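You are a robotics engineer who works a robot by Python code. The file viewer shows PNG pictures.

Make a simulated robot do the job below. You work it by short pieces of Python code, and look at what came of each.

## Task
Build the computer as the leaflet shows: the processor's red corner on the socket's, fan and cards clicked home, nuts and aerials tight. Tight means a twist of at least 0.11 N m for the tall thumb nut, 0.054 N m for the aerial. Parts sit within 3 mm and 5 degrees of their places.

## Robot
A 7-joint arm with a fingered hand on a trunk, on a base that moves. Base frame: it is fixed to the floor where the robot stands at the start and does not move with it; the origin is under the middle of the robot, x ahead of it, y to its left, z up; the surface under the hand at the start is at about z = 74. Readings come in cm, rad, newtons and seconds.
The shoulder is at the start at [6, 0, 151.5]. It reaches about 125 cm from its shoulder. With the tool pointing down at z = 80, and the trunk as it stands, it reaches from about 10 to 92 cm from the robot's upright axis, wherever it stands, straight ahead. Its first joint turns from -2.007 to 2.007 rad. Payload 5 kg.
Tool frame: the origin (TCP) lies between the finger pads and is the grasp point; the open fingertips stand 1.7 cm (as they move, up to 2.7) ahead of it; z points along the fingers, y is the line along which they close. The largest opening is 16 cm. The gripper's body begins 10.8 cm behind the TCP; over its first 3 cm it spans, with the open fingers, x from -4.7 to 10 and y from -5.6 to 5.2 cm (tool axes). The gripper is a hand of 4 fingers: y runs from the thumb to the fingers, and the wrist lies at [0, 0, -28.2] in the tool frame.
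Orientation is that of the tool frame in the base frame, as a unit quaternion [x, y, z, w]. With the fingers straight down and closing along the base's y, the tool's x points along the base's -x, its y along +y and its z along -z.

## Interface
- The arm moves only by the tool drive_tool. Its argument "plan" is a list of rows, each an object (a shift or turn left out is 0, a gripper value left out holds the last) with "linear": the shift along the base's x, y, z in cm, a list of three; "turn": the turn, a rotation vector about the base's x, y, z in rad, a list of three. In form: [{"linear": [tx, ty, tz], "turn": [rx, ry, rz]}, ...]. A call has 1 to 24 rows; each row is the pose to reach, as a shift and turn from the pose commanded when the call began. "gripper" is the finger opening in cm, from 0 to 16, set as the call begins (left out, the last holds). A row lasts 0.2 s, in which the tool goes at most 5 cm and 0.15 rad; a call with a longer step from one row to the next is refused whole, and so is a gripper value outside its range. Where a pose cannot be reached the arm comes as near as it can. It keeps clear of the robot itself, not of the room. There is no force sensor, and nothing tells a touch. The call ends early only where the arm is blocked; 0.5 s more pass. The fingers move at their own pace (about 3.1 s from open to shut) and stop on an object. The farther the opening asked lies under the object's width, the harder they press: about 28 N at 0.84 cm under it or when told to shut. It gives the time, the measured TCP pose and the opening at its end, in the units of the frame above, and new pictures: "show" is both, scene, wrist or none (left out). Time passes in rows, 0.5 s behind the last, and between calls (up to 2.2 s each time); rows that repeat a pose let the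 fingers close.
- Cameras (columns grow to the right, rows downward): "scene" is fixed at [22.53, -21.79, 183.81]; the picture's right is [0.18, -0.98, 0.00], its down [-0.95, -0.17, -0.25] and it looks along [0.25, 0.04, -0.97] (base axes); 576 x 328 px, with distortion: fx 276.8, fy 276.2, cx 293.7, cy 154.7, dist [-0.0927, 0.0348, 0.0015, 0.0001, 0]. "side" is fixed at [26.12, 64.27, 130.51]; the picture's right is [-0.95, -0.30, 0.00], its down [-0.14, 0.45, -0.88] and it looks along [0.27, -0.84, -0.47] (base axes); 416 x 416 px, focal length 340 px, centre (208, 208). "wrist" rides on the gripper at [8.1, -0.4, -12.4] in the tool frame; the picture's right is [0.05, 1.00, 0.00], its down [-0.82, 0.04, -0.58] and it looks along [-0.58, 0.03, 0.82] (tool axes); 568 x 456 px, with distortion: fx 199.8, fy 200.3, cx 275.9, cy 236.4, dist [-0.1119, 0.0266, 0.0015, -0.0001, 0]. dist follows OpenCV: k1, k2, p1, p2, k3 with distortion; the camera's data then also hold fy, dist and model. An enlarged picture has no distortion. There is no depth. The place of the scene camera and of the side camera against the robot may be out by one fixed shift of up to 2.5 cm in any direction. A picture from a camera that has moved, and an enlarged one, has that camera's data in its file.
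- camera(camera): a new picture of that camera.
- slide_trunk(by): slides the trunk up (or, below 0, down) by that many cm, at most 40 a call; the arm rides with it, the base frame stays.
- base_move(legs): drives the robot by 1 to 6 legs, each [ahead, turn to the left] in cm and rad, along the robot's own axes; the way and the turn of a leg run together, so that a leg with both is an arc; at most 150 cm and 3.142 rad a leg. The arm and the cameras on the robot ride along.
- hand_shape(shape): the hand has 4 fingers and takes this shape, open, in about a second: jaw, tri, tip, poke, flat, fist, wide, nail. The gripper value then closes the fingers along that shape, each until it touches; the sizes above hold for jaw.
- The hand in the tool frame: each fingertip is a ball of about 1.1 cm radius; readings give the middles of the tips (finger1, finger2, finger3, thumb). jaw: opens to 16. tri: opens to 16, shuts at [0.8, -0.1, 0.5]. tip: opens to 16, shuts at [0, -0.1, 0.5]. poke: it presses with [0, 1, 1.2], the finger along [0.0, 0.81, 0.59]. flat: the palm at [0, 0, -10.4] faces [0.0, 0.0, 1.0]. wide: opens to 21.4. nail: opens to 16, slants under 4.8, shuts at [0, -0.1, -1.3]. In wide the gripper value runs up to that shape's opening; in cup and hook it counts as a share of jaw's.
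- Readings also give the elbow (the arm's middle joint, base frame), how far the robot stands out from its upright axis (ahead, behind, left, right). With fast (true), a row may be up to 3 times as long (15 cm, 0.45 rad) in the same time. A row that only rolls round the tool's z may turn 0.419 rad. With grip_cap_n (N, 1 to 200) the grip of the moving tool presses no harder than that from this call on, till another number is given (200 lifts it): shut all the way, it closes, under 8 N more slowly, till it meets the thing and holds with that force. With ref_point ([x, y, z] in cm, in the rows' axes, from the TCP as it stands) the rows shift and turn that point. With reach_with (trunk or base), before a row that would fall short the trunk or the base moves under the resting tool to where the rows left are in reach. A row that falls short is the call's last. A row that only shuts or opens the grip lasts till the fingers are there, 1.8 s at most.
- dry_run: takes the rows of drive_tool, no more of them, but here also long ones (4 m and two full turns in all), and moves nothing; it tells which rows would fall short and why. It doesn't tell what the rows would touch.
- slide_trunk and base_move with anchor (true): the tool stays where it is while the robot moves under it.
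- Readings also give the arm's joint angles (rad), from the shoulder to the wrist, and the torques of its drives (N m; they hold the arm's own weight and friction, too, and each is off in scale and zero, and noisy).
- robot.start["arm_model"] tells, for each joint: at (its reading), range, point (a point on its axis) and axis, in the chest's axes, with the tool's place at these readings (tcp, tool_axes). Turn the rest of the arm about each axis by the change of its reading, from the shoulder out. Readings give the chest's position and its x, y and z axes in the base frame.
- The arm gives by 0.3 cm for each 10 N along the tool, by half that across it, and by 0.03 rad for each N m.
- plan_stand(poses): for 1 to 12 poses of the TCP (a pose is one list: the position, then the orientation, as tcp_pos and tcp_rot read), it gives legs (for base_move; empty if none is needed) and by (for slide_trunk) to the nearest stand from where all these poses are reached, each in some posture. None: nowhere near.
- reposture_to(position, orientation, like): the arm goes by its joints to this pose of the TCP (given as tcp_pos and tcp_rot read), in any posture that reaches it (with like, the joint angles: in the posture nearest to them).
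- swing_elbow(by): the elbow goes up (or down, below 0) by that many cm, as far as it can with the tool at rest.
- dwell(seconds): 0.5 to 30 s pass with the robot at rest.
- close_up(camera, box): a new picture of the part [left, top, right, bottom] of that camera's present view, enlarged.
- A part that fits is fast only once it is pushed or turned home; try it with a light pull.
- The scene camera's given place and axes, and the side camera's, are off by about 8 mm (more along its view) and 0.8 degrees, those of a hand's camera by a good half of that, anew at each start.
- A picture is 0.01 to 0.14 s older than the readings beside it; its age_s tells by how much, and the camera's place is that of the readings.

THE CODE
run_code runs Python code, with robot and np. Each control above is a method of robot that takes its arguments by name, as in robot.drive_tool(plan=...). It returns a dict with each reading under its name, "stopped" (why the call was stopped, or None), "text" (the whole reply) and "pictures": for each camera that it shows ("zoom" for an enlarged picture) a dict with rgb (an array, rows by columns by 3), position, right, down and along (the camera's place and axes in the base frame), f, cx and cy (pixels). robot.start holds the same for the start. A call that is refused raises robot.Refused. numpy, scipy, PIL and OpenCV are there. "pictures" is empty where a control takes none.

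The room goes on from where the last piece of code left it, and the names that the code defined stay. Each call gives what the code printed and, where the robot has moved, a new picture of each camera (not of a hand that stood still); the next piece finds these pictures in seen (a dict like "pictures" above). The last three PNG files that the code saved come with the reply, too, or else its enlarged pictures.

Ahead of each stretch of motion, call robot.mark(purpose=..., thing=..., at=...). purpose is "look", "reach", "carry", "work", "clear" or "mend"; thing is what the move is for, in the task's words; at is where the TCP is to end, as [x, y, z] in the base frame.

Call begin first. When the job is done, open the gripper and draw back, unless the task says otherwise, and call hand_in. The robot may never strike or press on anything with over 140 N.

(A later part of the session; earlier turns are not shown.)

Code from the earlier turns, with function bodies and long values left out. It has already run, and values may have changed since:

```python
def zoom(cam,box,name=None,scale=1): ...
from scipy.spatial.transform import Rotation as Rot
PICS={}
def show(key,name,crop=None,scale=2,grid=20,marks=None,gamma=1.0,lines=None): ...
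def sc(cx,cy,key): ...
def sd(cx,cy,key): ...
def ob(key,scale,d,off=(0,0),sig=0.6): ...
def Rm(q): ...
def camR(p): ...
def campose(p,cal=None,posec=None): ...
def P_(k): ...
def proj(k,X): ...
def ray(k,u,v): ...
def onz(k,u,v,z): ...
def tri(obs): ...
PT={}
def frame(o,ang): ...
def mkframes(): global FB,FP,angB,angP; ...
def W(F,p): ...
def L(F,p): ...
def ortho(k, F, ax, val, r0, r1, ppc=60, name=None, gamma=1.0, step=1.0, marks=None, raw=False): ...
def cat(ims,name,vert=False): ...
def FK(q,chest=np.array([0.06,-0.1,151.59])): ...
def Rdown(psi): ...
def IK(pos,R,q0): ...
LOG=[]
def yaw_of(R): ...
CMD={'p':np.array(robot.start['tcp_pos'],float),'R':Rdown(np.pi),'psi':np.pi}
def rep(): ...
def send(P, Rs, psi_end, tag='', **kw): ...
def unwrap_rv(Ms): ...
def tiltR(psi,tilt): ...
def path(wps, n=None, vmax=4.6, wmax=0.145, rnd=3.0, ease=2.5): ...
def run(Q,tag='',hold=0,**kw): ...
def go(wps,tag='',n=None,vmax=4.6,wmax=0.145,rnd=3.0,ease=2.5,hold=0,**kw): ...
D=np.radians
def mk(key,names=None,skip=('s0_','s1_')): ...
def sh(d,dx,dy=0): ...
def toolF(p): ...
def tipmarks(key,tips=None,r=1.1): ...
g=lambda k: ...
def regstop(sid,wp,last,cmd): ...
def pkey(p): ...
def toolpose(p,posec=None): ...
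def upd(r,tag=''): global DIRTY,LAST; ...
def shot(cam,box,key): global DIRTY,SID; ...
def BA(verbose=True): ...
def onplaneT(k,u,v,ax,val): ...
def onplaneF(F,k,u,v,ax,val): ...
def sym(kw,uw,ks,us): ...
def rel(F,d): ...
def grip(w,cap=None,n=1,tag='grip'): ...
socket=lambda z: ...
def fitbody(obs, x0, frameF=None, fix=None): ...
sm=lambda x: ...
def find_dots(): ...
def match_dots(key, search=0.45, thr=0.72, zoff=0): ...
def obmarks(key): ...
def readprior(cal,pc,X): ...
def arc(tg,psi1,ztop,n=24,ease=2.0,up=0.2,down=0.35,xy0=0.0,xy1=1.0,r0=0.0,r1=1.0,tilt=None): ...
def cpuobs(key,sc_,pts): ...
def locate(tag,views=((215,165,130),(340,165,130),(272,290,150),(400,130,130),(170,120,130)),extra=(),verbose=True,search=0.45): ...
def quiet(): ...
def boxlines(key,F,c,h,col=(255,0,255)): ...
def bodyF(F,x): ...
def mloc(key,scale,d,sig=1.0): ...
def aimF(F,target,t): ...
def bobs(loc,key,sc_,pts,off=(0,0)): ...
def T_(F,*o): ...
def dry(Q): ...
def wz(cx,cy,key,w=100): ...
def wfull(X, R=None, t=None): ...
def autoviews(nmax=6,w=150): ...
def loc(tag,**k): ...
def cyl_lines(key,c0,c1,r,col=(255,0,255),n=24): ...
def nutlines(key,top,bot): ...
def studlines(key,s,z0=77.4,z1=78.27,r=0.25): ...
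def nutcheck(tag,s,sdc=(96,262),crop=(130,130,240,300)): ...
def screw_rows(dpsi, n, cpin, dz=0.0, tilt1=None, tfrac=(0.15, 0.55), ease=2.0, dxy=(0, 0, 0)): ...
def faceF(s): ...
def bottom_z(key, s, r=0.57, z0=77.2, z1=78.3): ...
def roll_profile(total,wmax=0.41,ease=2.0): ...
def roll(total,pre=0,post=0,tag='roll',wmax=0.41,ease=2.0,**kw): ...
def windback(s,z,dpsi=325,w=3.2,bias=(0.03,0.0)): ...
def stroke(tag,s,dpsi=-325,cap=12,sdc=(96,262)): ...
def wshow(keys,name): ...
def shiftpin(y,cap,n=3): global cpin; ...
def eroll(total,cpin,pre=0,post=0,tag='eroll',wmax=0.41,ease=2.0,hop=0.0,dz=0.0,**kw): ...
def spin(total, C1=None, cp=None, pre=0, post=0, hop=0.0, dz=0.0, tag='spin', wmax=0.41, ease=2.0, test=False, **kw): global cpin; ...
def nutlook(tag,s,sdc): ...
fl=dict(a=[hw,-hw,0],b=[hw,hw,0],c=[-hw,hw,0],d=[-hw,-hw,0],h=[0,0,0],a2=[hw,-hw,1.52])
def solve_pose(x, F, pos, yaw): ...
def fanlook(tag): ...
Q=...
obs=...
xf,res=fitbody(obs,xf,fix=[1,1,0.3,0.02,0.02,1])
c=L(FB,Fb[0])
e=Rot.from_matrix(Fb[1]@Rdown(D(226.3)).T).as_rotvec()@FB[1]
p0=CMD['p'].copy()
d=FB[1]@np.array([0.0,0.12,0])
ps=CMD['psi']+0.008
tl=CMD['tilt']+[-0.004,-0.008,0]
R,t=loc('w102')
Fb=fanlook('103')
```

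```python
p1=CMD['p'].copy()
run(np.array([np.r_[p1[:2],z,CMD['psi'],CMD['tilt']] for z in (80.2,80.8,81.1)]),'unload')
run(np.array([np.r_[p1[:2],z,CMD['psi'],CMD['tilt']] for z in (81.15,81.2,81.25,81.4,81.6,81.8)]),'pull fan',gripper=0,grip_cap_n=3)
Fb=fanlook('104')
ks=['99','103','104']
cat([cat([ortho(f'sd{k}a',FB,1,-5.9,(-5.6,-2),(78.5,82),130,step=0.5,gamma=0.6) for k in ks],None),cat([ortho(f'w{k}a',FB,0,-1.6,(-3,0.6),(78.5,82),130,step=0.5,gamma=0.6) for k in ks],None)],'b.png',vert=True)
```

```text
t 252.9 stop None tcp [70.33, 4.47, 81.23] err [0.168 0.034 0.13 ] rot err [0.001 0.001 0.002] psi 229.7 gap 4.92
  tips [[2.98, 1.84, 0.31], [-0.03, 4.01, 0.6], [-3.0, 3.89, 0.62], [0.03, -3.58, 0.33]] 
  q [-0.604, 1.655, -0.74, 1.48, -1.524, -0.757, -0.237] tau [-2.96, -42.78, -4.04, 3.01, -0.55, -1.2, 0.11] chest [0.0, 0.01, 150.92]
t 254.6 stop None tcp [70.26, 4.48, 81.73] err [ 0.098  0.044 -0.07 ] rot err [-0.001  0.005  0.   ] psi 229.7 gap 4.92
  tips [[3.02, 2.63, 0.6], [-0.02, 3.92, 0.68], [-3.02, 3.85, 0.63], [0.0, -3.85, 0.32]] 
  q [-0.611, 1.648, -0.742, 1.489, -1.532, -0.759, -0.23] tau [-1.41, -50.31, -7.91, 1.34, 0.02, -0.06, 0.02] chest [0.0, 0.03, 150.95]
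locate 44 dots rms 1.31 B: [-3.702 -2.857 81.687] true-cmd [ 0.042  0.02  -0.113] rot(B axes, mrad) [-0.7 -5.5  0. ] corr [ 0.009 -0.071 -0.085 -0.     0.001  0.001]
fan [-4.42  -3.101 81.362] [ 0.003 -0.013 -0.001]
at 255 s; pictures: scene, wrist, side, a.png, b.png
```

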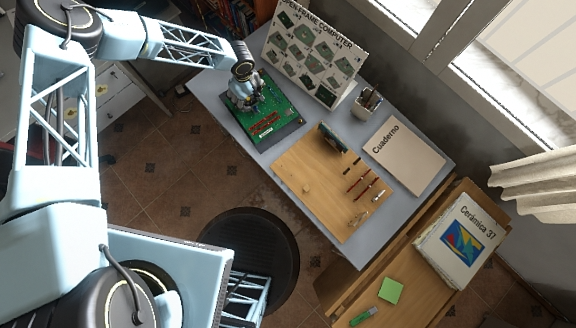

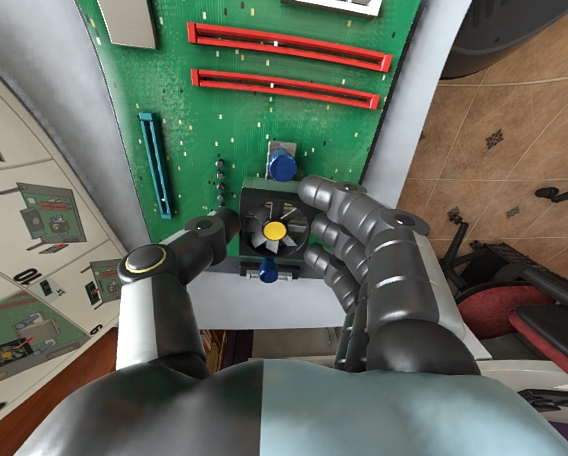

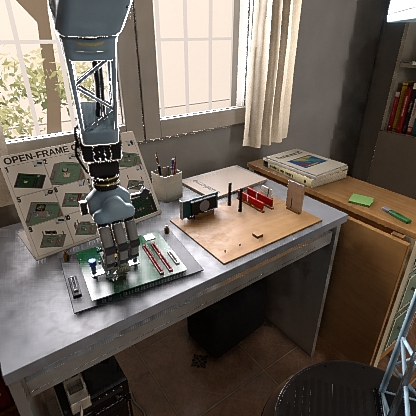

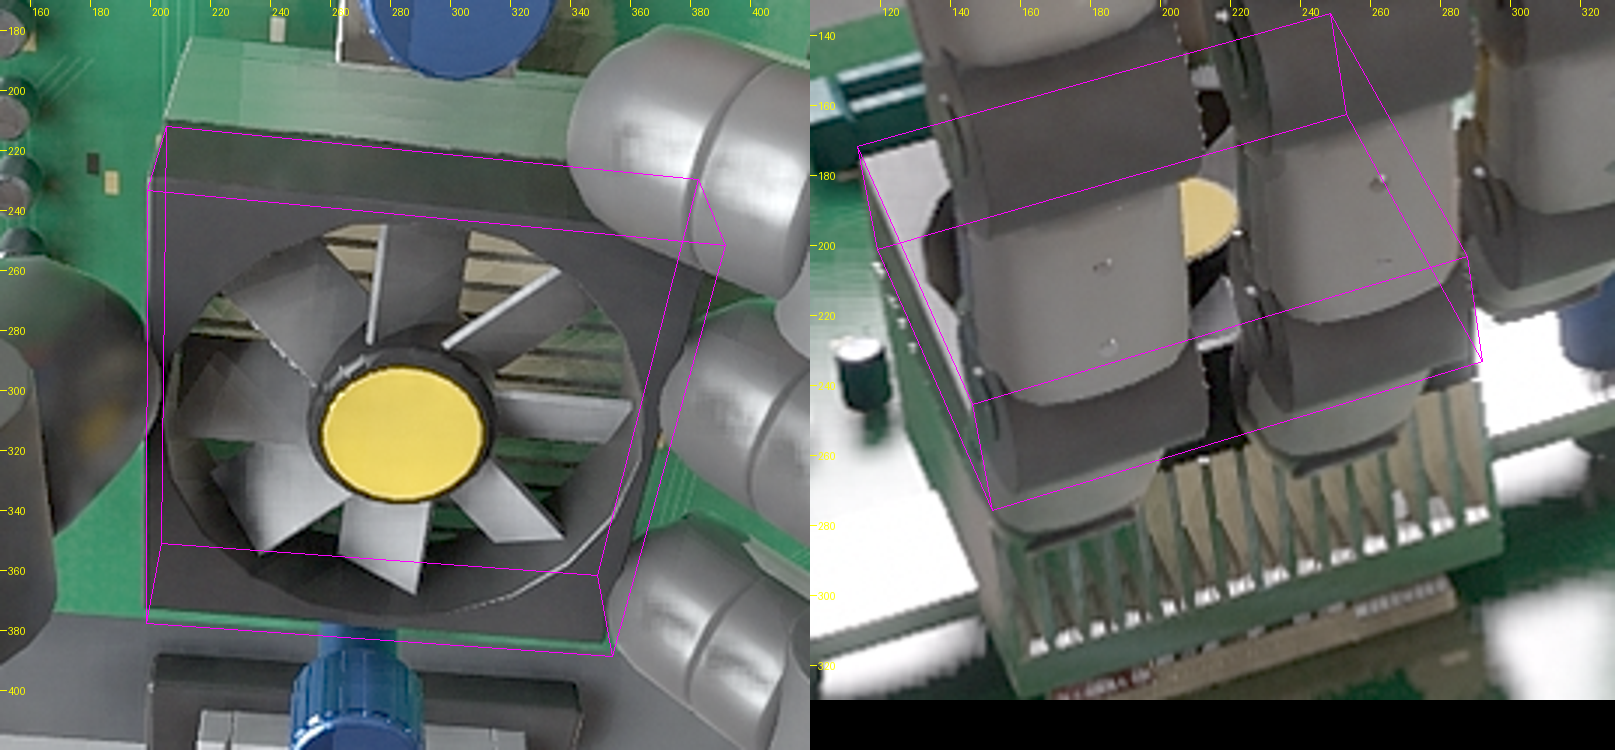

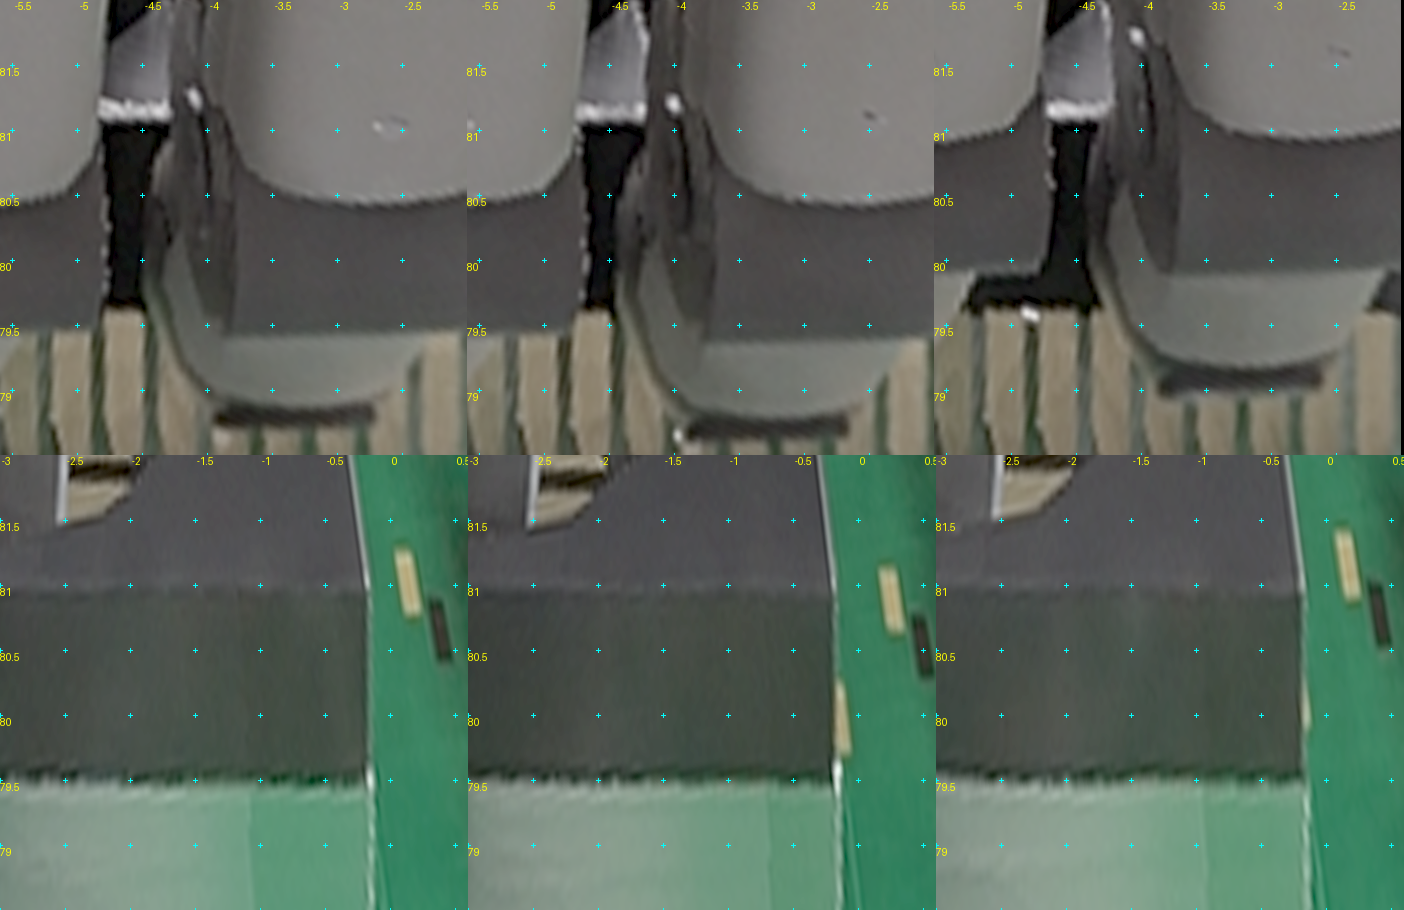

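```python
for tag,l,p,R in LOG[:32]:
    print(tag,l['t'],np.round(p,1),'gap',l['finger_gap'],l['fingertips'])
print({k:np.round(L(FP,v),2).tolist() for k,v in PT.items() if k.startswith(('ram','plug','ssd','gpu','ant','aer','pl'))})
print([k for k in PT if not k.startswith(('s0_','s1_'))][:200])
sd(256,198,'sd104r');sc(362,180,'sc104r')
cat([show('sd104r',None,scale=2.2,gamma=0.8),show('sc104r',None,scale=1.7,gamma=0.8)],'a.png')
```

```text
nail 0.9 [ 29.7 -67.1 102.8] gap 15.96 [[2.93, 12.21, -1.31], [-0.02, 9.06, 0.74], [-3.0, 12.27, -1.27], [-0.06, -9.29, 0.38]]
above cpu 4.0 [ 35.7 -39.7  89. ] gap 3.67 [[2.94, 12.0, -1.11], [0.02, 2.43, -1.3], [-3.04, 11.91, -1.08], [0.06, -3.29, -1.27]]
 4.5 [ 35.7 -39.7  89. ] gap 3.86 [[3.01, 12.5, -1.51], [0.02, 3.02, -1.23], [-2.93, 12.4, -1.5], [0.01, -3.34, -1.39]]
cpu pre 6.3 [ 35.5 -39.4  76.3] gap 3.86 [[3.01, 12.5, -1.51], [0.02, 3.02, -1.23], [-2.93, 12.4, -1.5], [0.01, -3.34, -1.39]]
cpu down 7.3 [ 35.7 -39.5  75.3] gap 3.86 [[3.01, 12.5, -1.51], [0.02, 3.02, -1.23], [-2.93, 12.4, -1.5], [0.01, -3.34, -1.39]]
grip 9.0 [ 35.7 -39.5  75.3] gap 2.13 [[3.04, 11.29, -0.5], [0.0, 2.03, -1.06], [-2.99, 11.3, -0.56], [0.01, -2.64, -1.37]]
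lift cpu 10.9 [ 35.7 -39.5  82.6] gap 2.13 [[2.99, 10.2, 0.07], [0.0, 2.03, -1.06], [-2.98, 10.06, 0.21], [0.01, -2.64, -1.37]]
carry cpu 16.2 [71.   5.  80.3] gap 0.0 [[2.98, 10.02, 0.22], [0.01, 0.6, -1.27], [-2.96, 9.98, 0.21], [0.02, -1.2, -1.43]]
back to cpu 21.4 [ 36.2 -39.   82. ] gap 4.07 [[2.99, 12.47, -1.5], [-0.01, 3.07, -1.09], [-2.99, 12.52, -1.54], [-0.01, -3.41, -1.45]]
cpu hover 22.4 [ 36.2 -39.   79.6] gap 4.07 [[2.99, 12.47, -1.5], [-0.01, 3.07, -1.09], [-2.99, 12.52, -1.54], [-0.01, -3.41, -1.45]]
cpu down2 23.8 [ 36.2 -38.9  74.7] gap 4.12 [[2.99, 12.47, -1.5], [0.02, 3.08, -1.17], [-2.99, 12.52, -1.54], [-0.01, -3.41, -1.45]]
grip 24.5 [ 36.2 -38.9  74.7] gap 3.37 [[2.99, 12.47, -1.5], [0.07, 2.57, -1.22], [-2.99, 12.52, -1.54], [-0.11, -2.93, -1.46]]
 25.5 [ 36.2 -38.9  74.7] gap 2.92 [[2.93, 11.17, -0.58], [0.02, 2.41, -1.14], [-3.0, 11.58, -0.79], [-0.11, -2.93, -1.46]]
lift cpu2 27.8 [ 36.2 -38.9  80.3] gap 2.83 [[3.0, 10.05, 0.18], [0.02, 2.41, -1.14], [-3.07, 9.97, 0.25], [-0.03, -2.81, -1.4]]
carry cpu2 33.0 [67.1  2.2 85. ] gap 2.82 [[3.0, 10.05, 0.18], [0.02, 2.41, -1.14], [-3.07, 9.97, 0.25], [-0.1, -2.84, -1.41]]
to socket 35.5 [71.   5.4 78.7] gap 2.82 [[3.0, 10.05, 0.18], [0.02, 2.41, -1.14], [-3.07, 9.97, 0.25], [-0.1, -2.84, -1.41]]
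ease 36.8 [71.   5.4 78.3] gap 2.9 [[3.05, 11.34, -0.57], [0.02, 2.41, -1.14], [-3.01, 11.36, -0.55], [-0.1, -2.84, -1.41]]
over socket 38.1 [71.1  5.3 77. ] gap 2.91 [[3.06, 11.48, -0.69], [0.02, 2.41, -1.14], [-3.12, 11.52, -0.74], [-0.1, -2.84, -1.41]]
to rim 38.8 [71.1  5.3 76.7] gap 2.91 [[3.06, 11.48, -0.69], [0.02, 2.41, -1.14], [-3.12, 11.52, -0.74], [-0.1, -2.84, -1.41]]
release cpu 40.8 [71.1  5.3 76.7] gap 4.07 [[2.95, 12.45, -1.48], [-0.01, 3.09, -1.2], [-3.01, 12.47, -1.51], [-0.06, -3.4, -1.41]]
clear cpu 42.7 [62.3 -1.5 85.5] gap 4.08 [[2.95, 12.45, -1.48], [-0.01, 3.09, -1.2], [-3.01, 12.47, -1.51], [-0.06, -3.4, -1.41]]
jaw 43.6 [62.3 -1.5 85.5] gap 15.9 [[3.01, 9.17, 0.6], [-0.02, 8.88, 0.75], [-3.04, 9.08, 0.58], [0.0, -8.98, 0.5]]
above heatsink 49.2 [ 44.2 -28.9  81. ] gap 6.53 [[3.05, 4.27, 0.47], [0.0, 4.33, 0.57], [-2.94, 4.32, 0.62], [0.02, -4.53, 0.38]]
heatsink down 50.5 [ 44.3 -29.2  77.5] gap 6.53 [[3.05, 4.27, 0.47], [0.0, 4.33, 0.57], [-2.94, 4.32, 0.62], [0.02, -4.53, 0.38]]
grip 51.8 [ 44.3 -29.2  77.5] gap 5.37 [[3.02, 3.61, 0.69], [0.01, 3.65, 0.56], [-2.98, 3.71, 0.53], [-0.07, -3.87, 0.46]]
carry heatsink 56.5 [70.6  5.1 81.7] gap 5.31 [[3.02, 3.61, 0.69], [0.03, 3.62, 0.64], [-2.98, 3.71, 0.53], [-0.07, -3.87, 0.46]]
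hs to studs 57.4 [70.5  5.1 81.1] gap 5.31 [[3.02, 3.61, 0.69], [0.03, 3.62, 0.64], [-2.98, 3.71, 0.53], [-0.07, -3.87, 0.46]]
hs down 58.7 [70.5  5.1 79.7] gap 5.31 [[3.02, 3.61, 0.69], [0.03, 3.62, 0.64], [-2.98, 3.71, 0.53], [-0.07, -3.87, 0.46]]
release hs 59.9 [70.5  5.1 79.7] gap 6.76 [[2.99, 4.44, 0.58], [0.01, 4.4, 0.75], [-3.02, 4.36, 0.55], [0.03, -4.65, 0.43]]
hs up 60.9 [70.5  5.1 82.9] gap 6.76 [[2.99, 4.44, 0.58], [0.01, 4.4, 0.75], [-3.02, 4.36, 0.55], [0.03, -4.65, 0.43]]
above nut1 64.9 [ 46.5 -13.5  81.6] gap 2.73 [[2.94, 2.55, 0.55], [0.0, 2.37, 0.64], [-3.0, 2.34, 0.69], [0.07, -2.7, 0.52]]
nut1 down 66.1 [ 46.6 -13.5  78.9] gap 2.73 [[2.94, 2.55, 0.55], [0.0, 2.37, 0.64], [-3.0, 2.34, 0.69], [0.07, -2.7, 0.52]]
{'aer1': [1.96, 11.41, 83.88], 'aer2': [1.96, 5.45, 83.88], 'gpu_tr': [-3.54, 11.53, 81.81], 'ram1k': [8.01, 8.17, 78.47], 'ram2k': [12.5, 8.19, 78.45]}
['aer1', 'aer2', 'blk1', 'blk2', 'blk3', 'blk4', 'brd_BR', 'brd_FL', 'brd_FR', 'chip_BL', 'chip_BR', 'chip_FL', 'chip_FR', 'cpuA', 'cpuC', 'cpuD', 'earL1', 'earL2', 'earR1', 'earR2', 'fan1', 'fan2', 'fan3', 'fan4', 'gpu_tr', 'holeL', 'hub', 'ihsA', 'ihsB', 'ihsC', 'ihsD', 'key_gpu', 'key_pl', 'key_r1', 'key_r2', 'key_ssd', 'nut1', 'nut2', 'pcb_BL', 'pcb_BR', 'pcb_FL', 'pcb_FR', 'ram1k', 'ram2k', 'sock_BL', 'sock_BR', 'sock_FL', 'sock_FR', 'tray_BL', 'tray_FL', 'tray_FR', 'cpuB', 'holeR', 'tray_BR', 'd0', 'd1', 'd2', 'd3', 'd4', 'd5', 'd6', 'd7', 'd8', 'd9', 'd10', 'd11', 'd12', 'd13', 'd14', 'd15', 'd16', 'd17', 'd18', 'd19', 'd20', 'd21', 'd22', 'd23', 'd24', 'd25', 'd26', 'd27', 'd28', 'd29', 'd30', 'd31', 'd32', 'd33', 'd34', 'd35', 'd36', 'd37', 'd38', 'd39', 'd40', 'd41', 'd42', 'd43', 'd44', 'd45', 'd46', 'd47', 'd48', 'd49', 'd50', 'd51', 'd52', 'd53', 'd54', 'd55', 'postL']
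at 255 s; pictures: a.png
```

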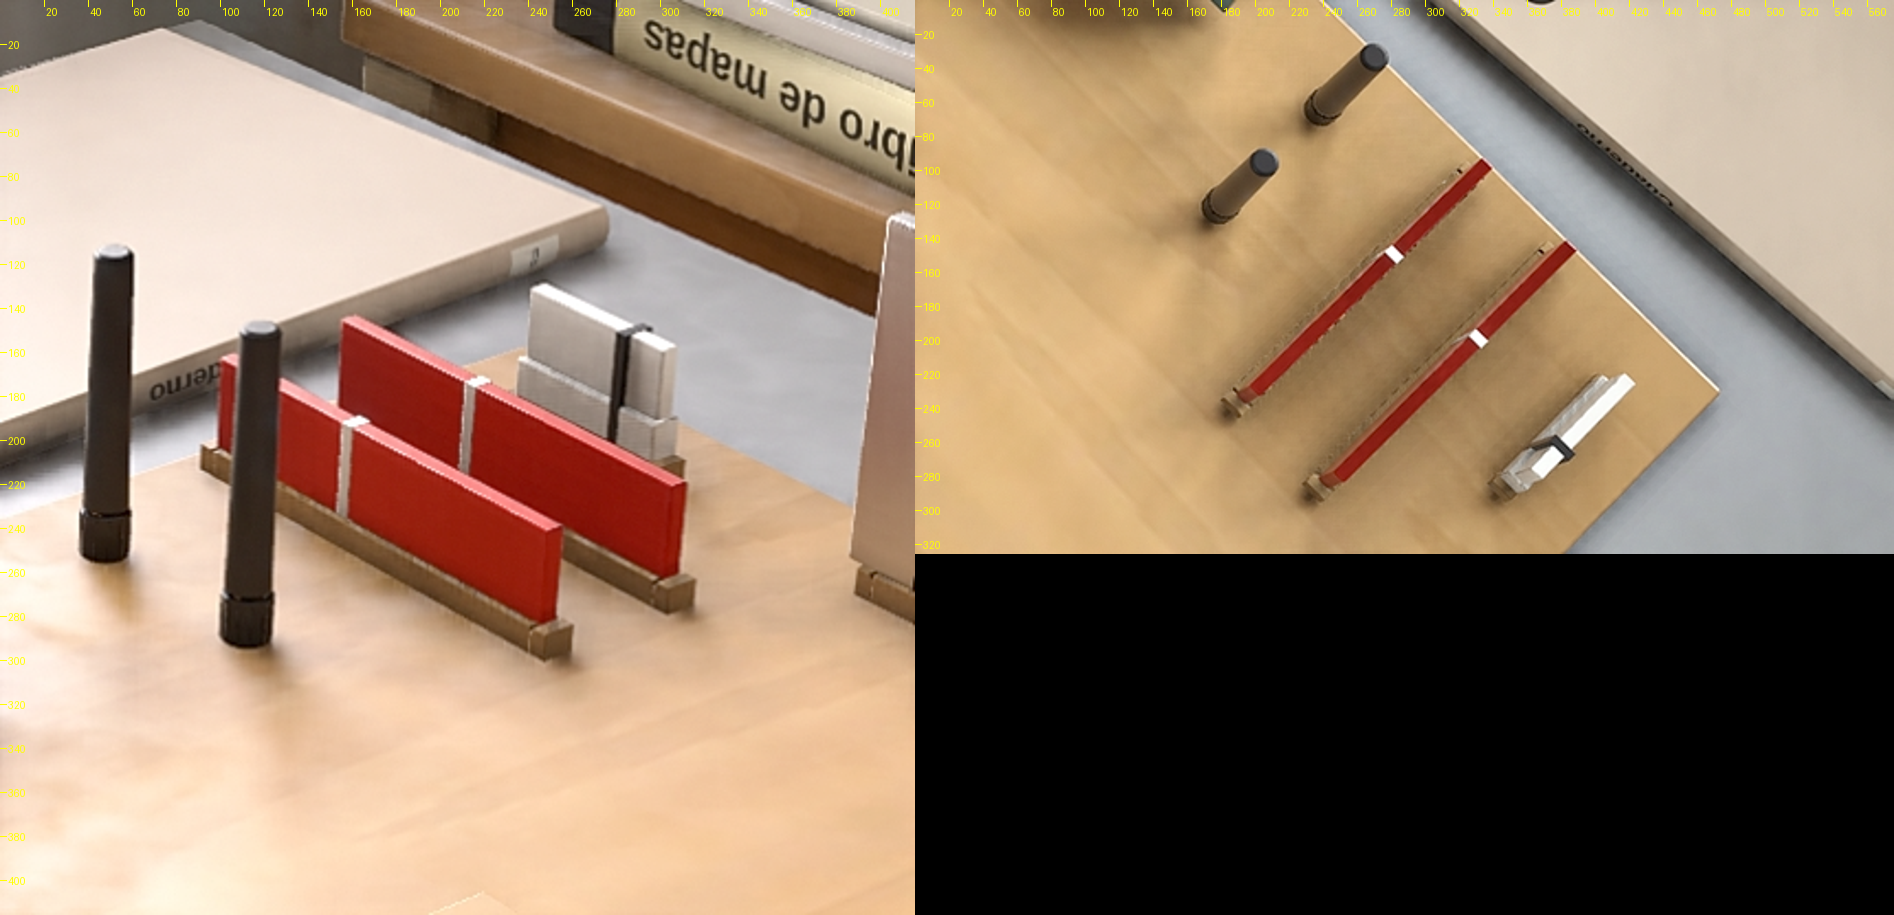

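```python
cat([ortho('sc104r',FP,2,78.45,(6,20),(-1.5,15),55,gamma=0.7),ortho('sd104r',FP,2,78.45,(6,20),(-1.5,15),55,gamma=0.7)],'a.png')
cat([ortho('sd104r',FP,0,7.735,(-1.5,15),(74,79.5),100,gamma=0.7,step=0.5),ortho('w0a',FP,0,12.765,(-1.5,15),(74,79.5),100,gamma=0.7,step=0.5)],'b.png',vert=True)
cat([ortho('w96b',FB,2,76.8,(4,12),(-11,5),60,gamma=0.7,step=0.5),ortho('w96c',FB,2,76.8,(4,12),(-11,5),60,gamma=0.7,step=0.5),ortho('sc92a',FB,2,76.8,(4,12),(-11,5),60,gamma=0.7,step=0.5)],'c.png')
```

```text
at 255 s; pictures: a.png, b.png, c.png
```

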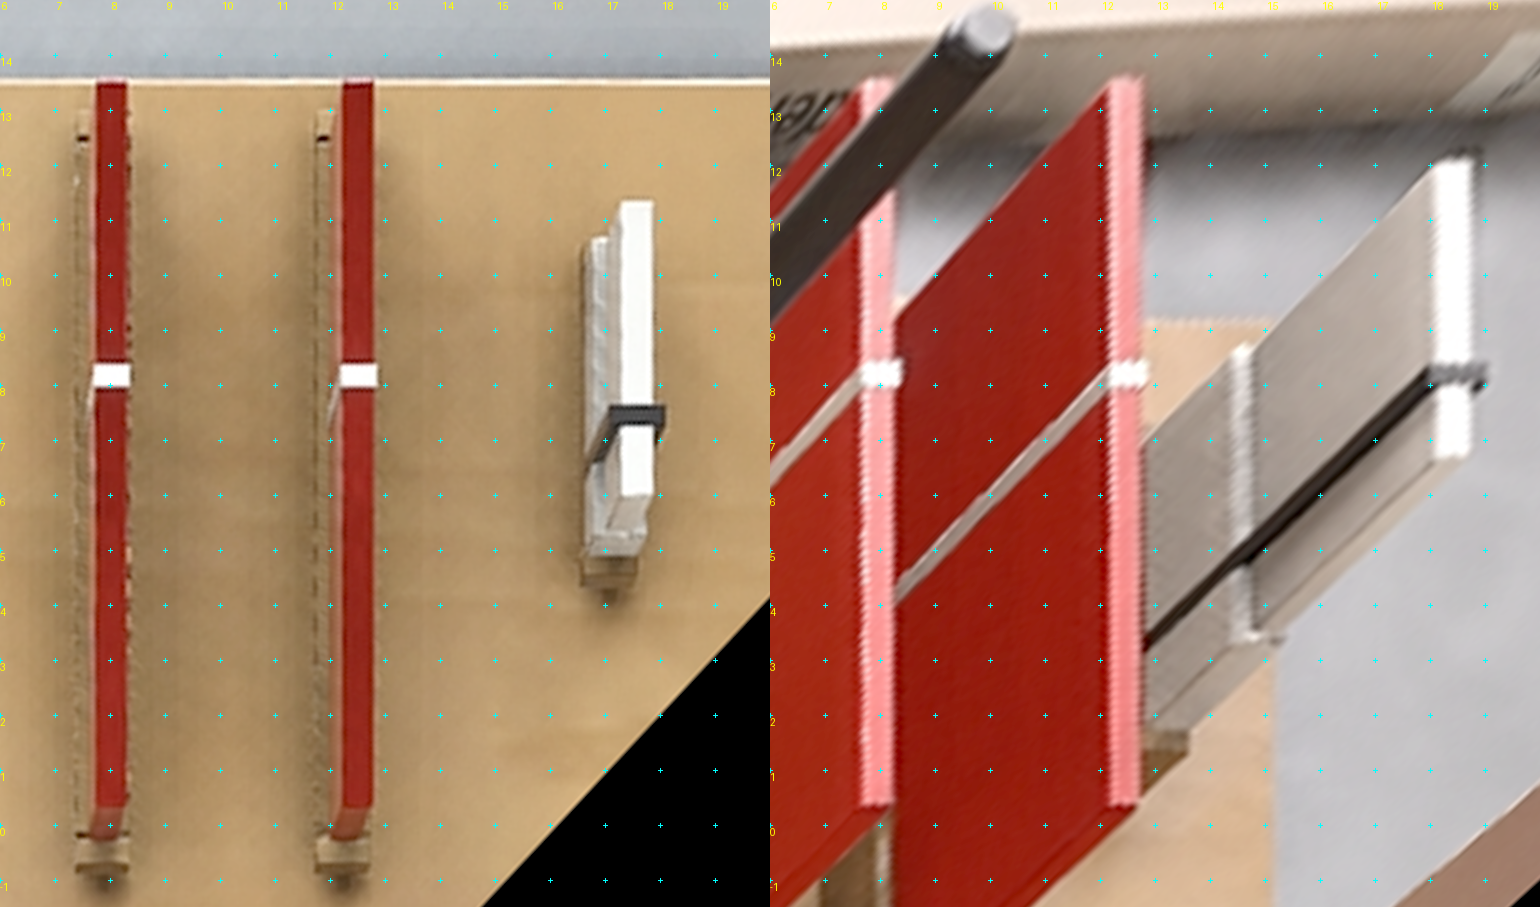

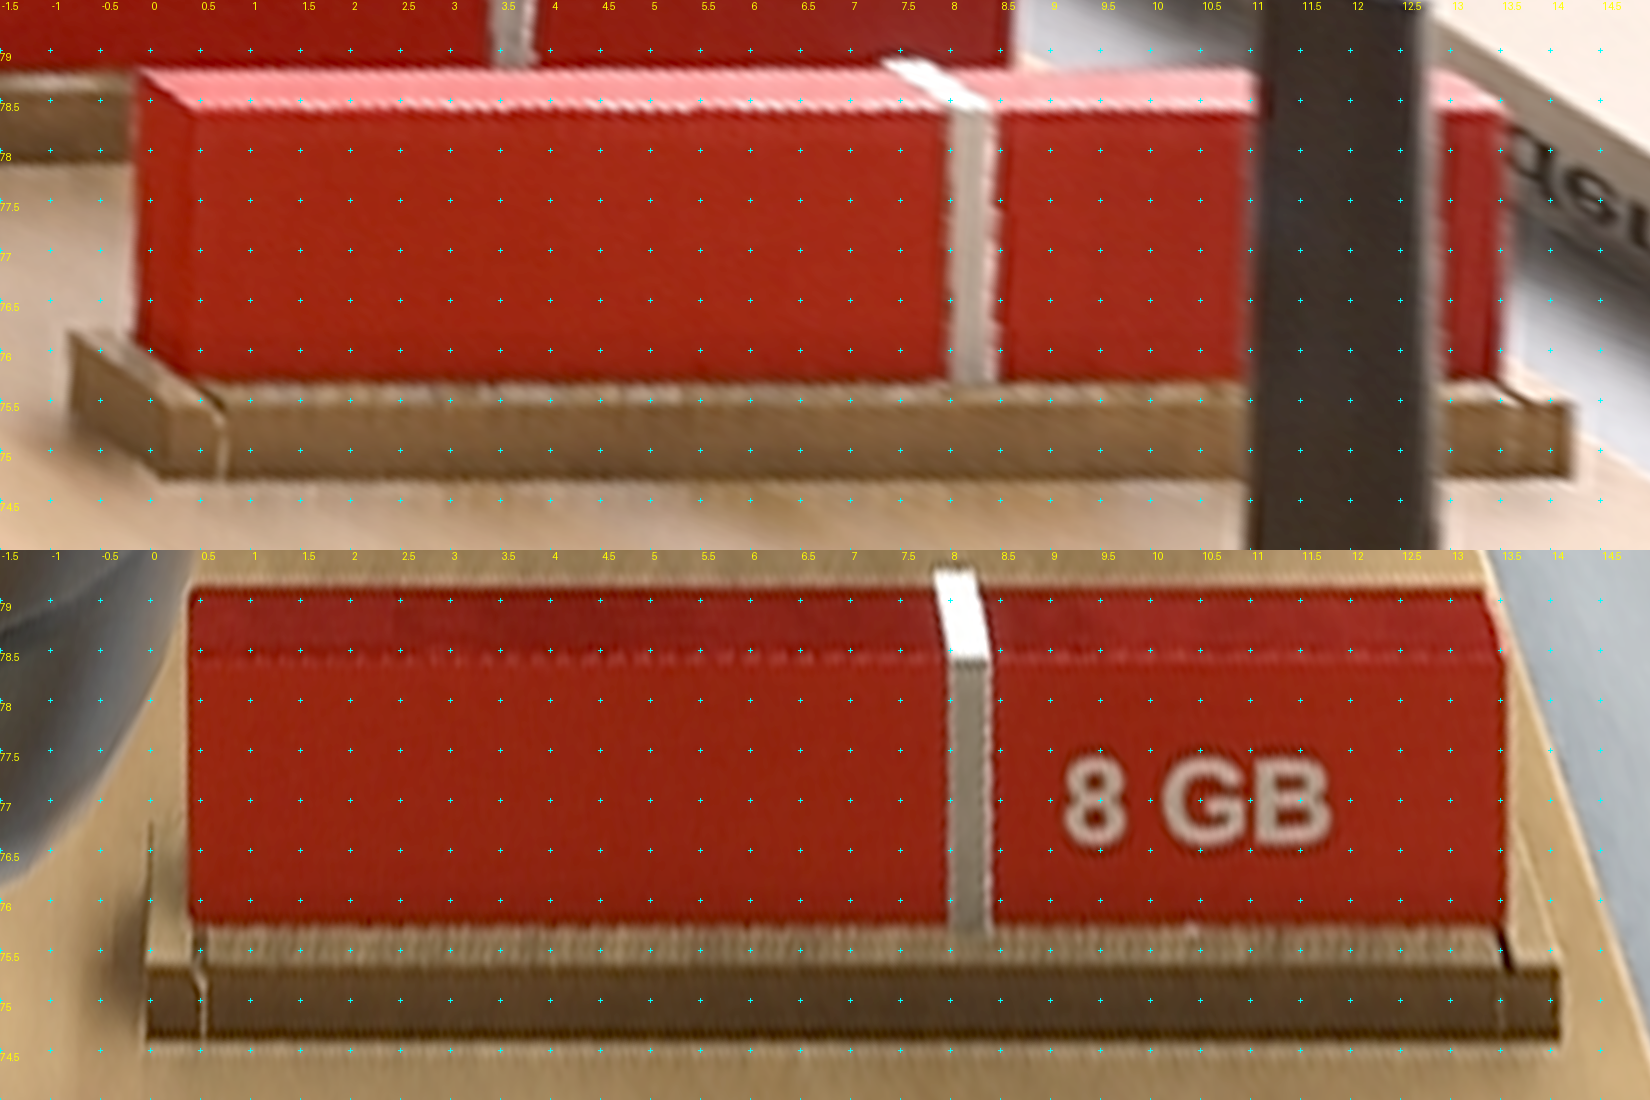

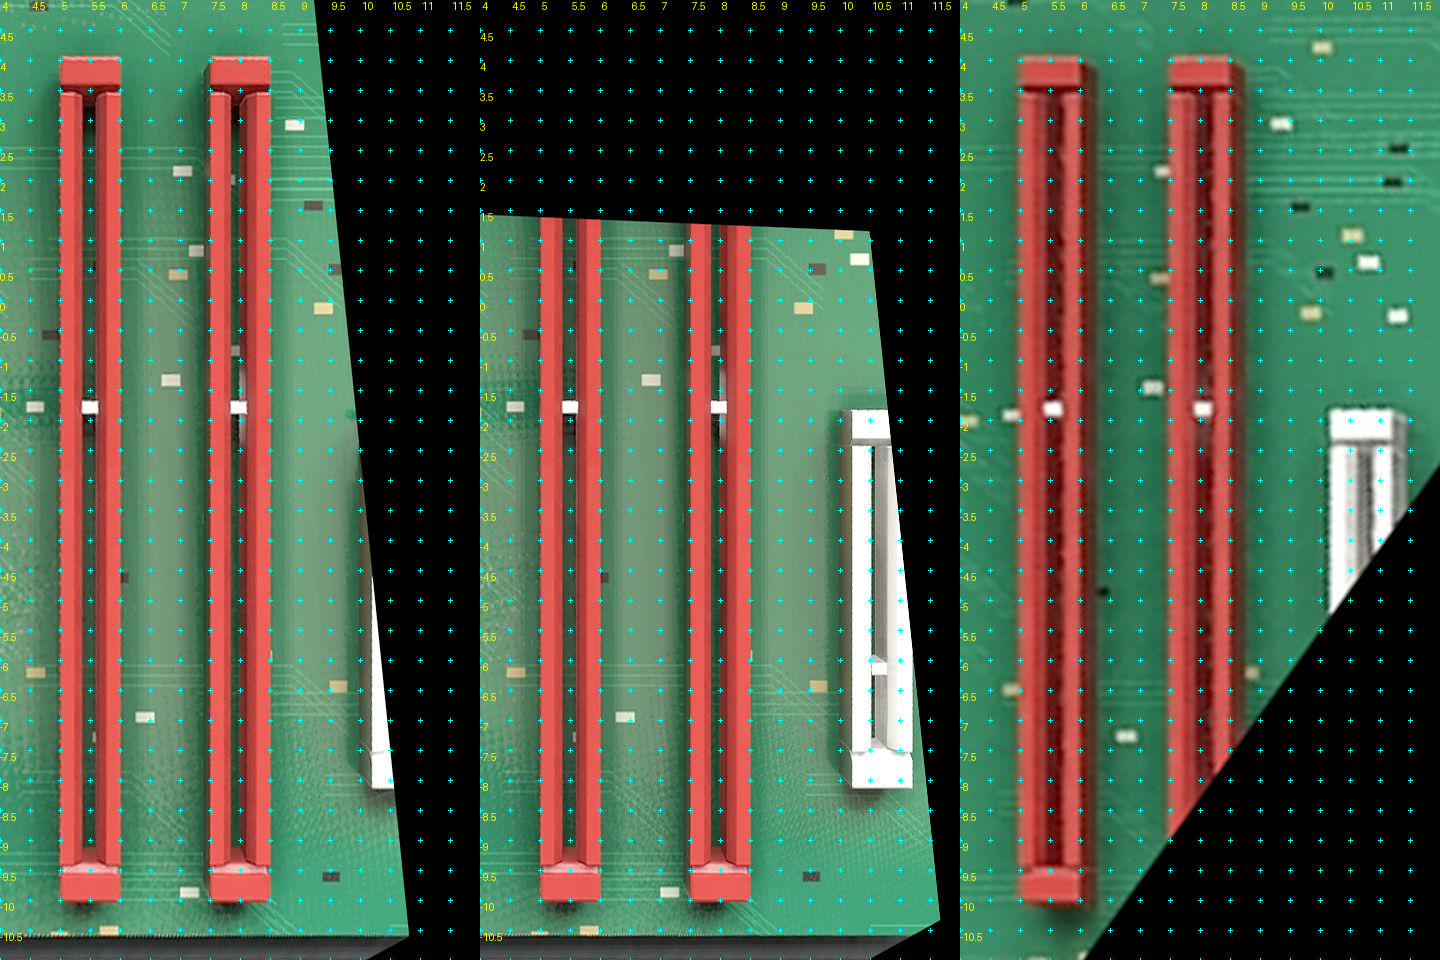

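```python
psiP=D(53.24);psiB=D(46.3)
tg=W(FP,[8.0,6.96+0.05,81.3])
Q=arc(tg,psiP,88.5,n=24,up=0.22,down=0.22,xy0=0.06,xy1=0.86,r0=0.03,r1=0.98,tilt=[0,0,0])
print(np.round(np.c_[L(FP,Q[:,:3]),np.degrees(Q[:,3])],1));dry(Q)
```

```text
arc max step 4.46 cm 0.141 rad
[[-46.   -2.7  82.  229.7]
 [-46.   -2.7  83.2 223.1]
 [-45.4  -2.6  85.1 215.1]
 [-44.   -2.4  87.  207. ]
 [-41.9  -2.   88.3 198.9]
 [-39.1  -1.5  88.5 190.8]
 [-35.8  -0.9  88.5 182.8]
 [-32.1  -0.2  88.5 174.7]
 [-28.    0.5  88.5 166.6]
 [-23.7   1.3  88.5 158.5]
 [-19.4   2.1  88.5 150.5]
 [-15.    2.9  88.5 142.4]
 [-10.7   3.6  88.5 134.3]
 [ -6.6   4.4  88.5 126.2]
 [ -2.8   5.1  88.5 118.2]
 [  0.6   5.7  88.5 110.1]
 [  3.5   6.2  88.5 102. ]
 [  5.7   6.6  88.5  93.9]
 [  7.3   6.9  88.3  85.9]
 [  8.    7.   86.9  77.8]
 [  8.    7.   84.8  69.7]
 [  8.    7.   82.8  61.6]
 [  8.    7.   81.5  53.6]
 [  8.    7.   81.3  53.2]]
every row is in reach
at 255 s; pictures: scene, wrist, side
```

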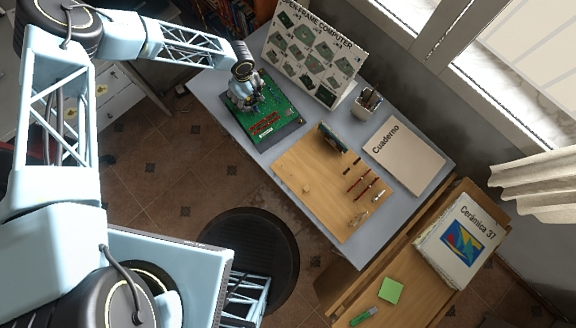

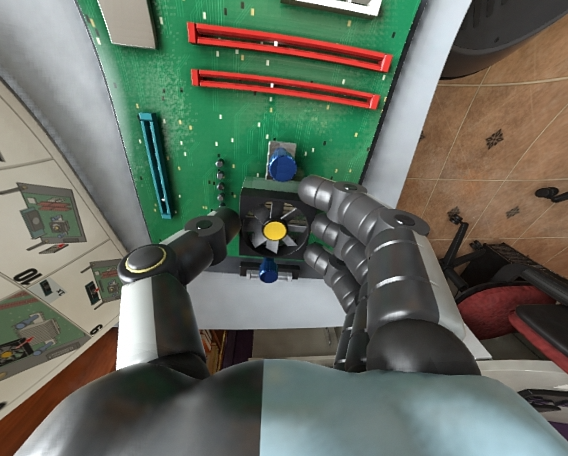

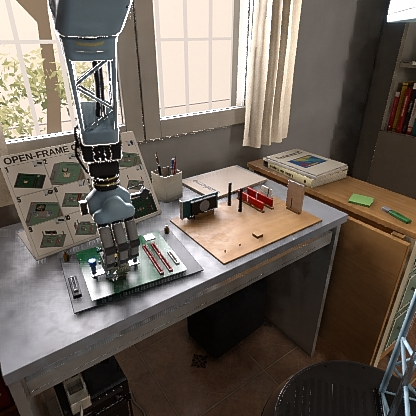

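```python
robot.mark(purpose='clear',thing='fan',at=[float(x) for x in CMD['p']])
upd(robot.hand_shape(shape='tip'),'tip');rep()
robot.mark(purpose='reach',thing='first memory card',at=[float(x) for x in tg])
run(Q,'above ram1',gripper=14.2)
def cardF(F,u,v,ztop,psi): return (W(F,[u,v,ztop]),Rdown(psi))
RAMH=[0.285,6.585,1.37]
shot('wrist',[150,110,410,318.7],'w105a');sd(256,198,'sd105a');sd(115,258,'sd105f')
Fc=cardF(FP,8.0,6.96,78.43,psiP)
R,t=toolpose(PICS['w105a']);print('card in tool',(Fc[0]-t)@R,'true-cmd',(t-CMD['p'])@FP[1])
cat([show('w105a',None,scale=2,gamma=0.7,lines=boxlines('w105a',Fc,[0,0,1.37],RAMH,(0,255,0))),show('sd105f',None,scale=1.8,gamma=0.7)],'a.png')
```

```text
t 255.5 stop None tcp [70.3, 4.61, 81.76] err [ 0.138  0.174 -0.04 ] rot err [-0.     0.003  0.   ] psi 229.7 gap 15.99
  tips [[3.06, 12.12, -1.04], [0.01, 8.91, 0.71], [-3.04, 11.58, -0.83], [-0.08, -8.86, 0.64]] 
  q [-0.611, 1.646, -0.744, 1.491, -1.532, -0.761, -0.23] tau [-1.51, -46.65, -6.15, 2.4, 0.03, -0.07, -0.1] chest [-0.03, 0.02, 150.96]
t 261.0 stop None tcp [45.74, -44.61, 81.24] err [ 0.107  0.042 -0.06 ] rot err [ 0.  0. -0.] psi 53.2 gap 14.07
  tips [[2.93, 12.31, -1.2], [-0.01, 8.09, 0.59], [-3.0, 12.12, -1.09], [-0.03, -8.46, 0.42]] 
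  q [0.236, 1.66, -0.74, 1.609, -1.398, -0.75, 1.826] tau [0.12, -44.24, -6.82, 4.85, -0.17, 0.24, -0.21] chest [-0.01, -0.01, 151.22]
card in tool [-0.044  0.074  2.898] true-cmd [-0.038 -0.124  0.028]
at 261 s; pictures: scene, wrist, side, a.png
```

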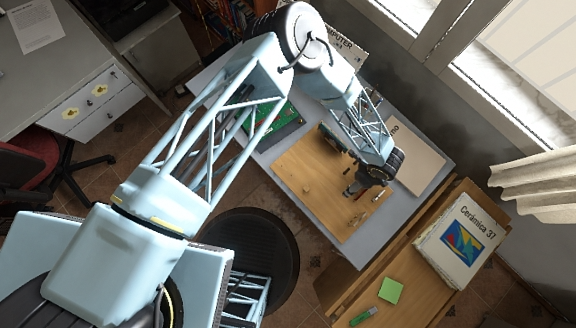

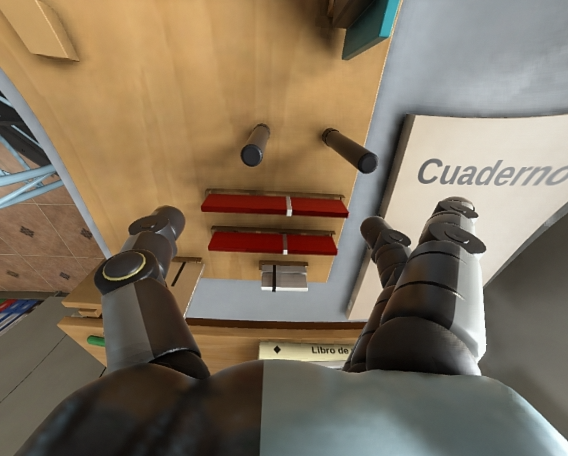

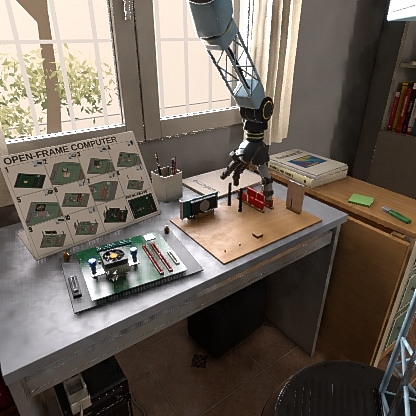

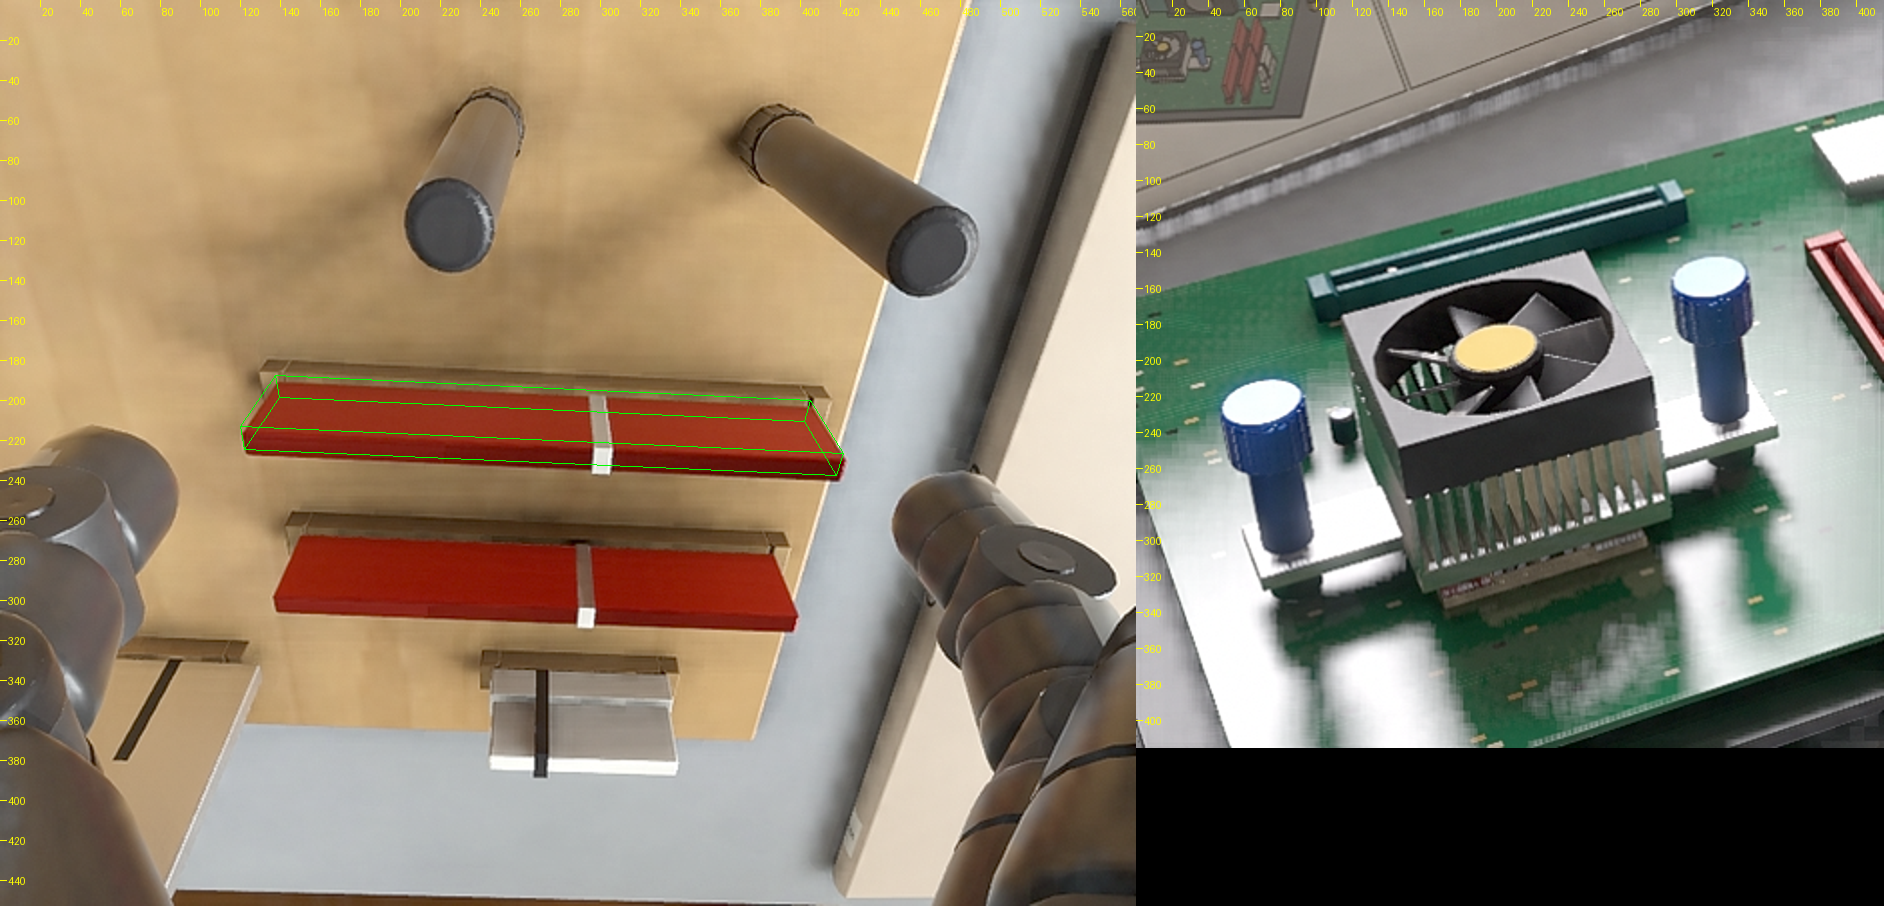

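```python
R,t=mloc('w105a',2,dict(aer2=(449,228),aer1=(932,252),ram1k=(602,461),ram2k=(586,617)),sig=0.7)
print('card in tool',(Fc[0]-t)@R)
shot('wrist',[190,165,360,301.5],'w105b');shot('wrist',[225,100,385,228.4],'w105c');shot('wrist',[310,0,410,80.3],'w105d');shot('wrist',[235,235,335,315.3],'w105e')
Fc2=cardF(FP,12.48,6.96,78.43,psiP)
cat([show('w105b',None,scale=2,gamma=0.7,lines=boxlines('w105b',Fc,[0,0,1.37],RAMH,(0,255,0))+boxlines('w105b',Fc2,[0,0,1.37],RAMH,(0,255,0))),show('sd105a',None,scale=1.8,gamma=0.7,lines=tipmarks('sd105a'))],'a.png')
```

```text
mloc res [-0.8 -0.5  0.1  0.6 -0.   0.1  0.8 -0.4] corr [ 0.018  0.15  -0.018 -0.    -0.002  0.001] 
 P: [ 7.831  6.811 81.31 ] true-cmd [-0.169 -0.199  0.01 ] rot [ 1.8  3.2 -2.1]
card in tool [-0.178  0.144  2.88 ]
at 261 s; pictures: a.png
```

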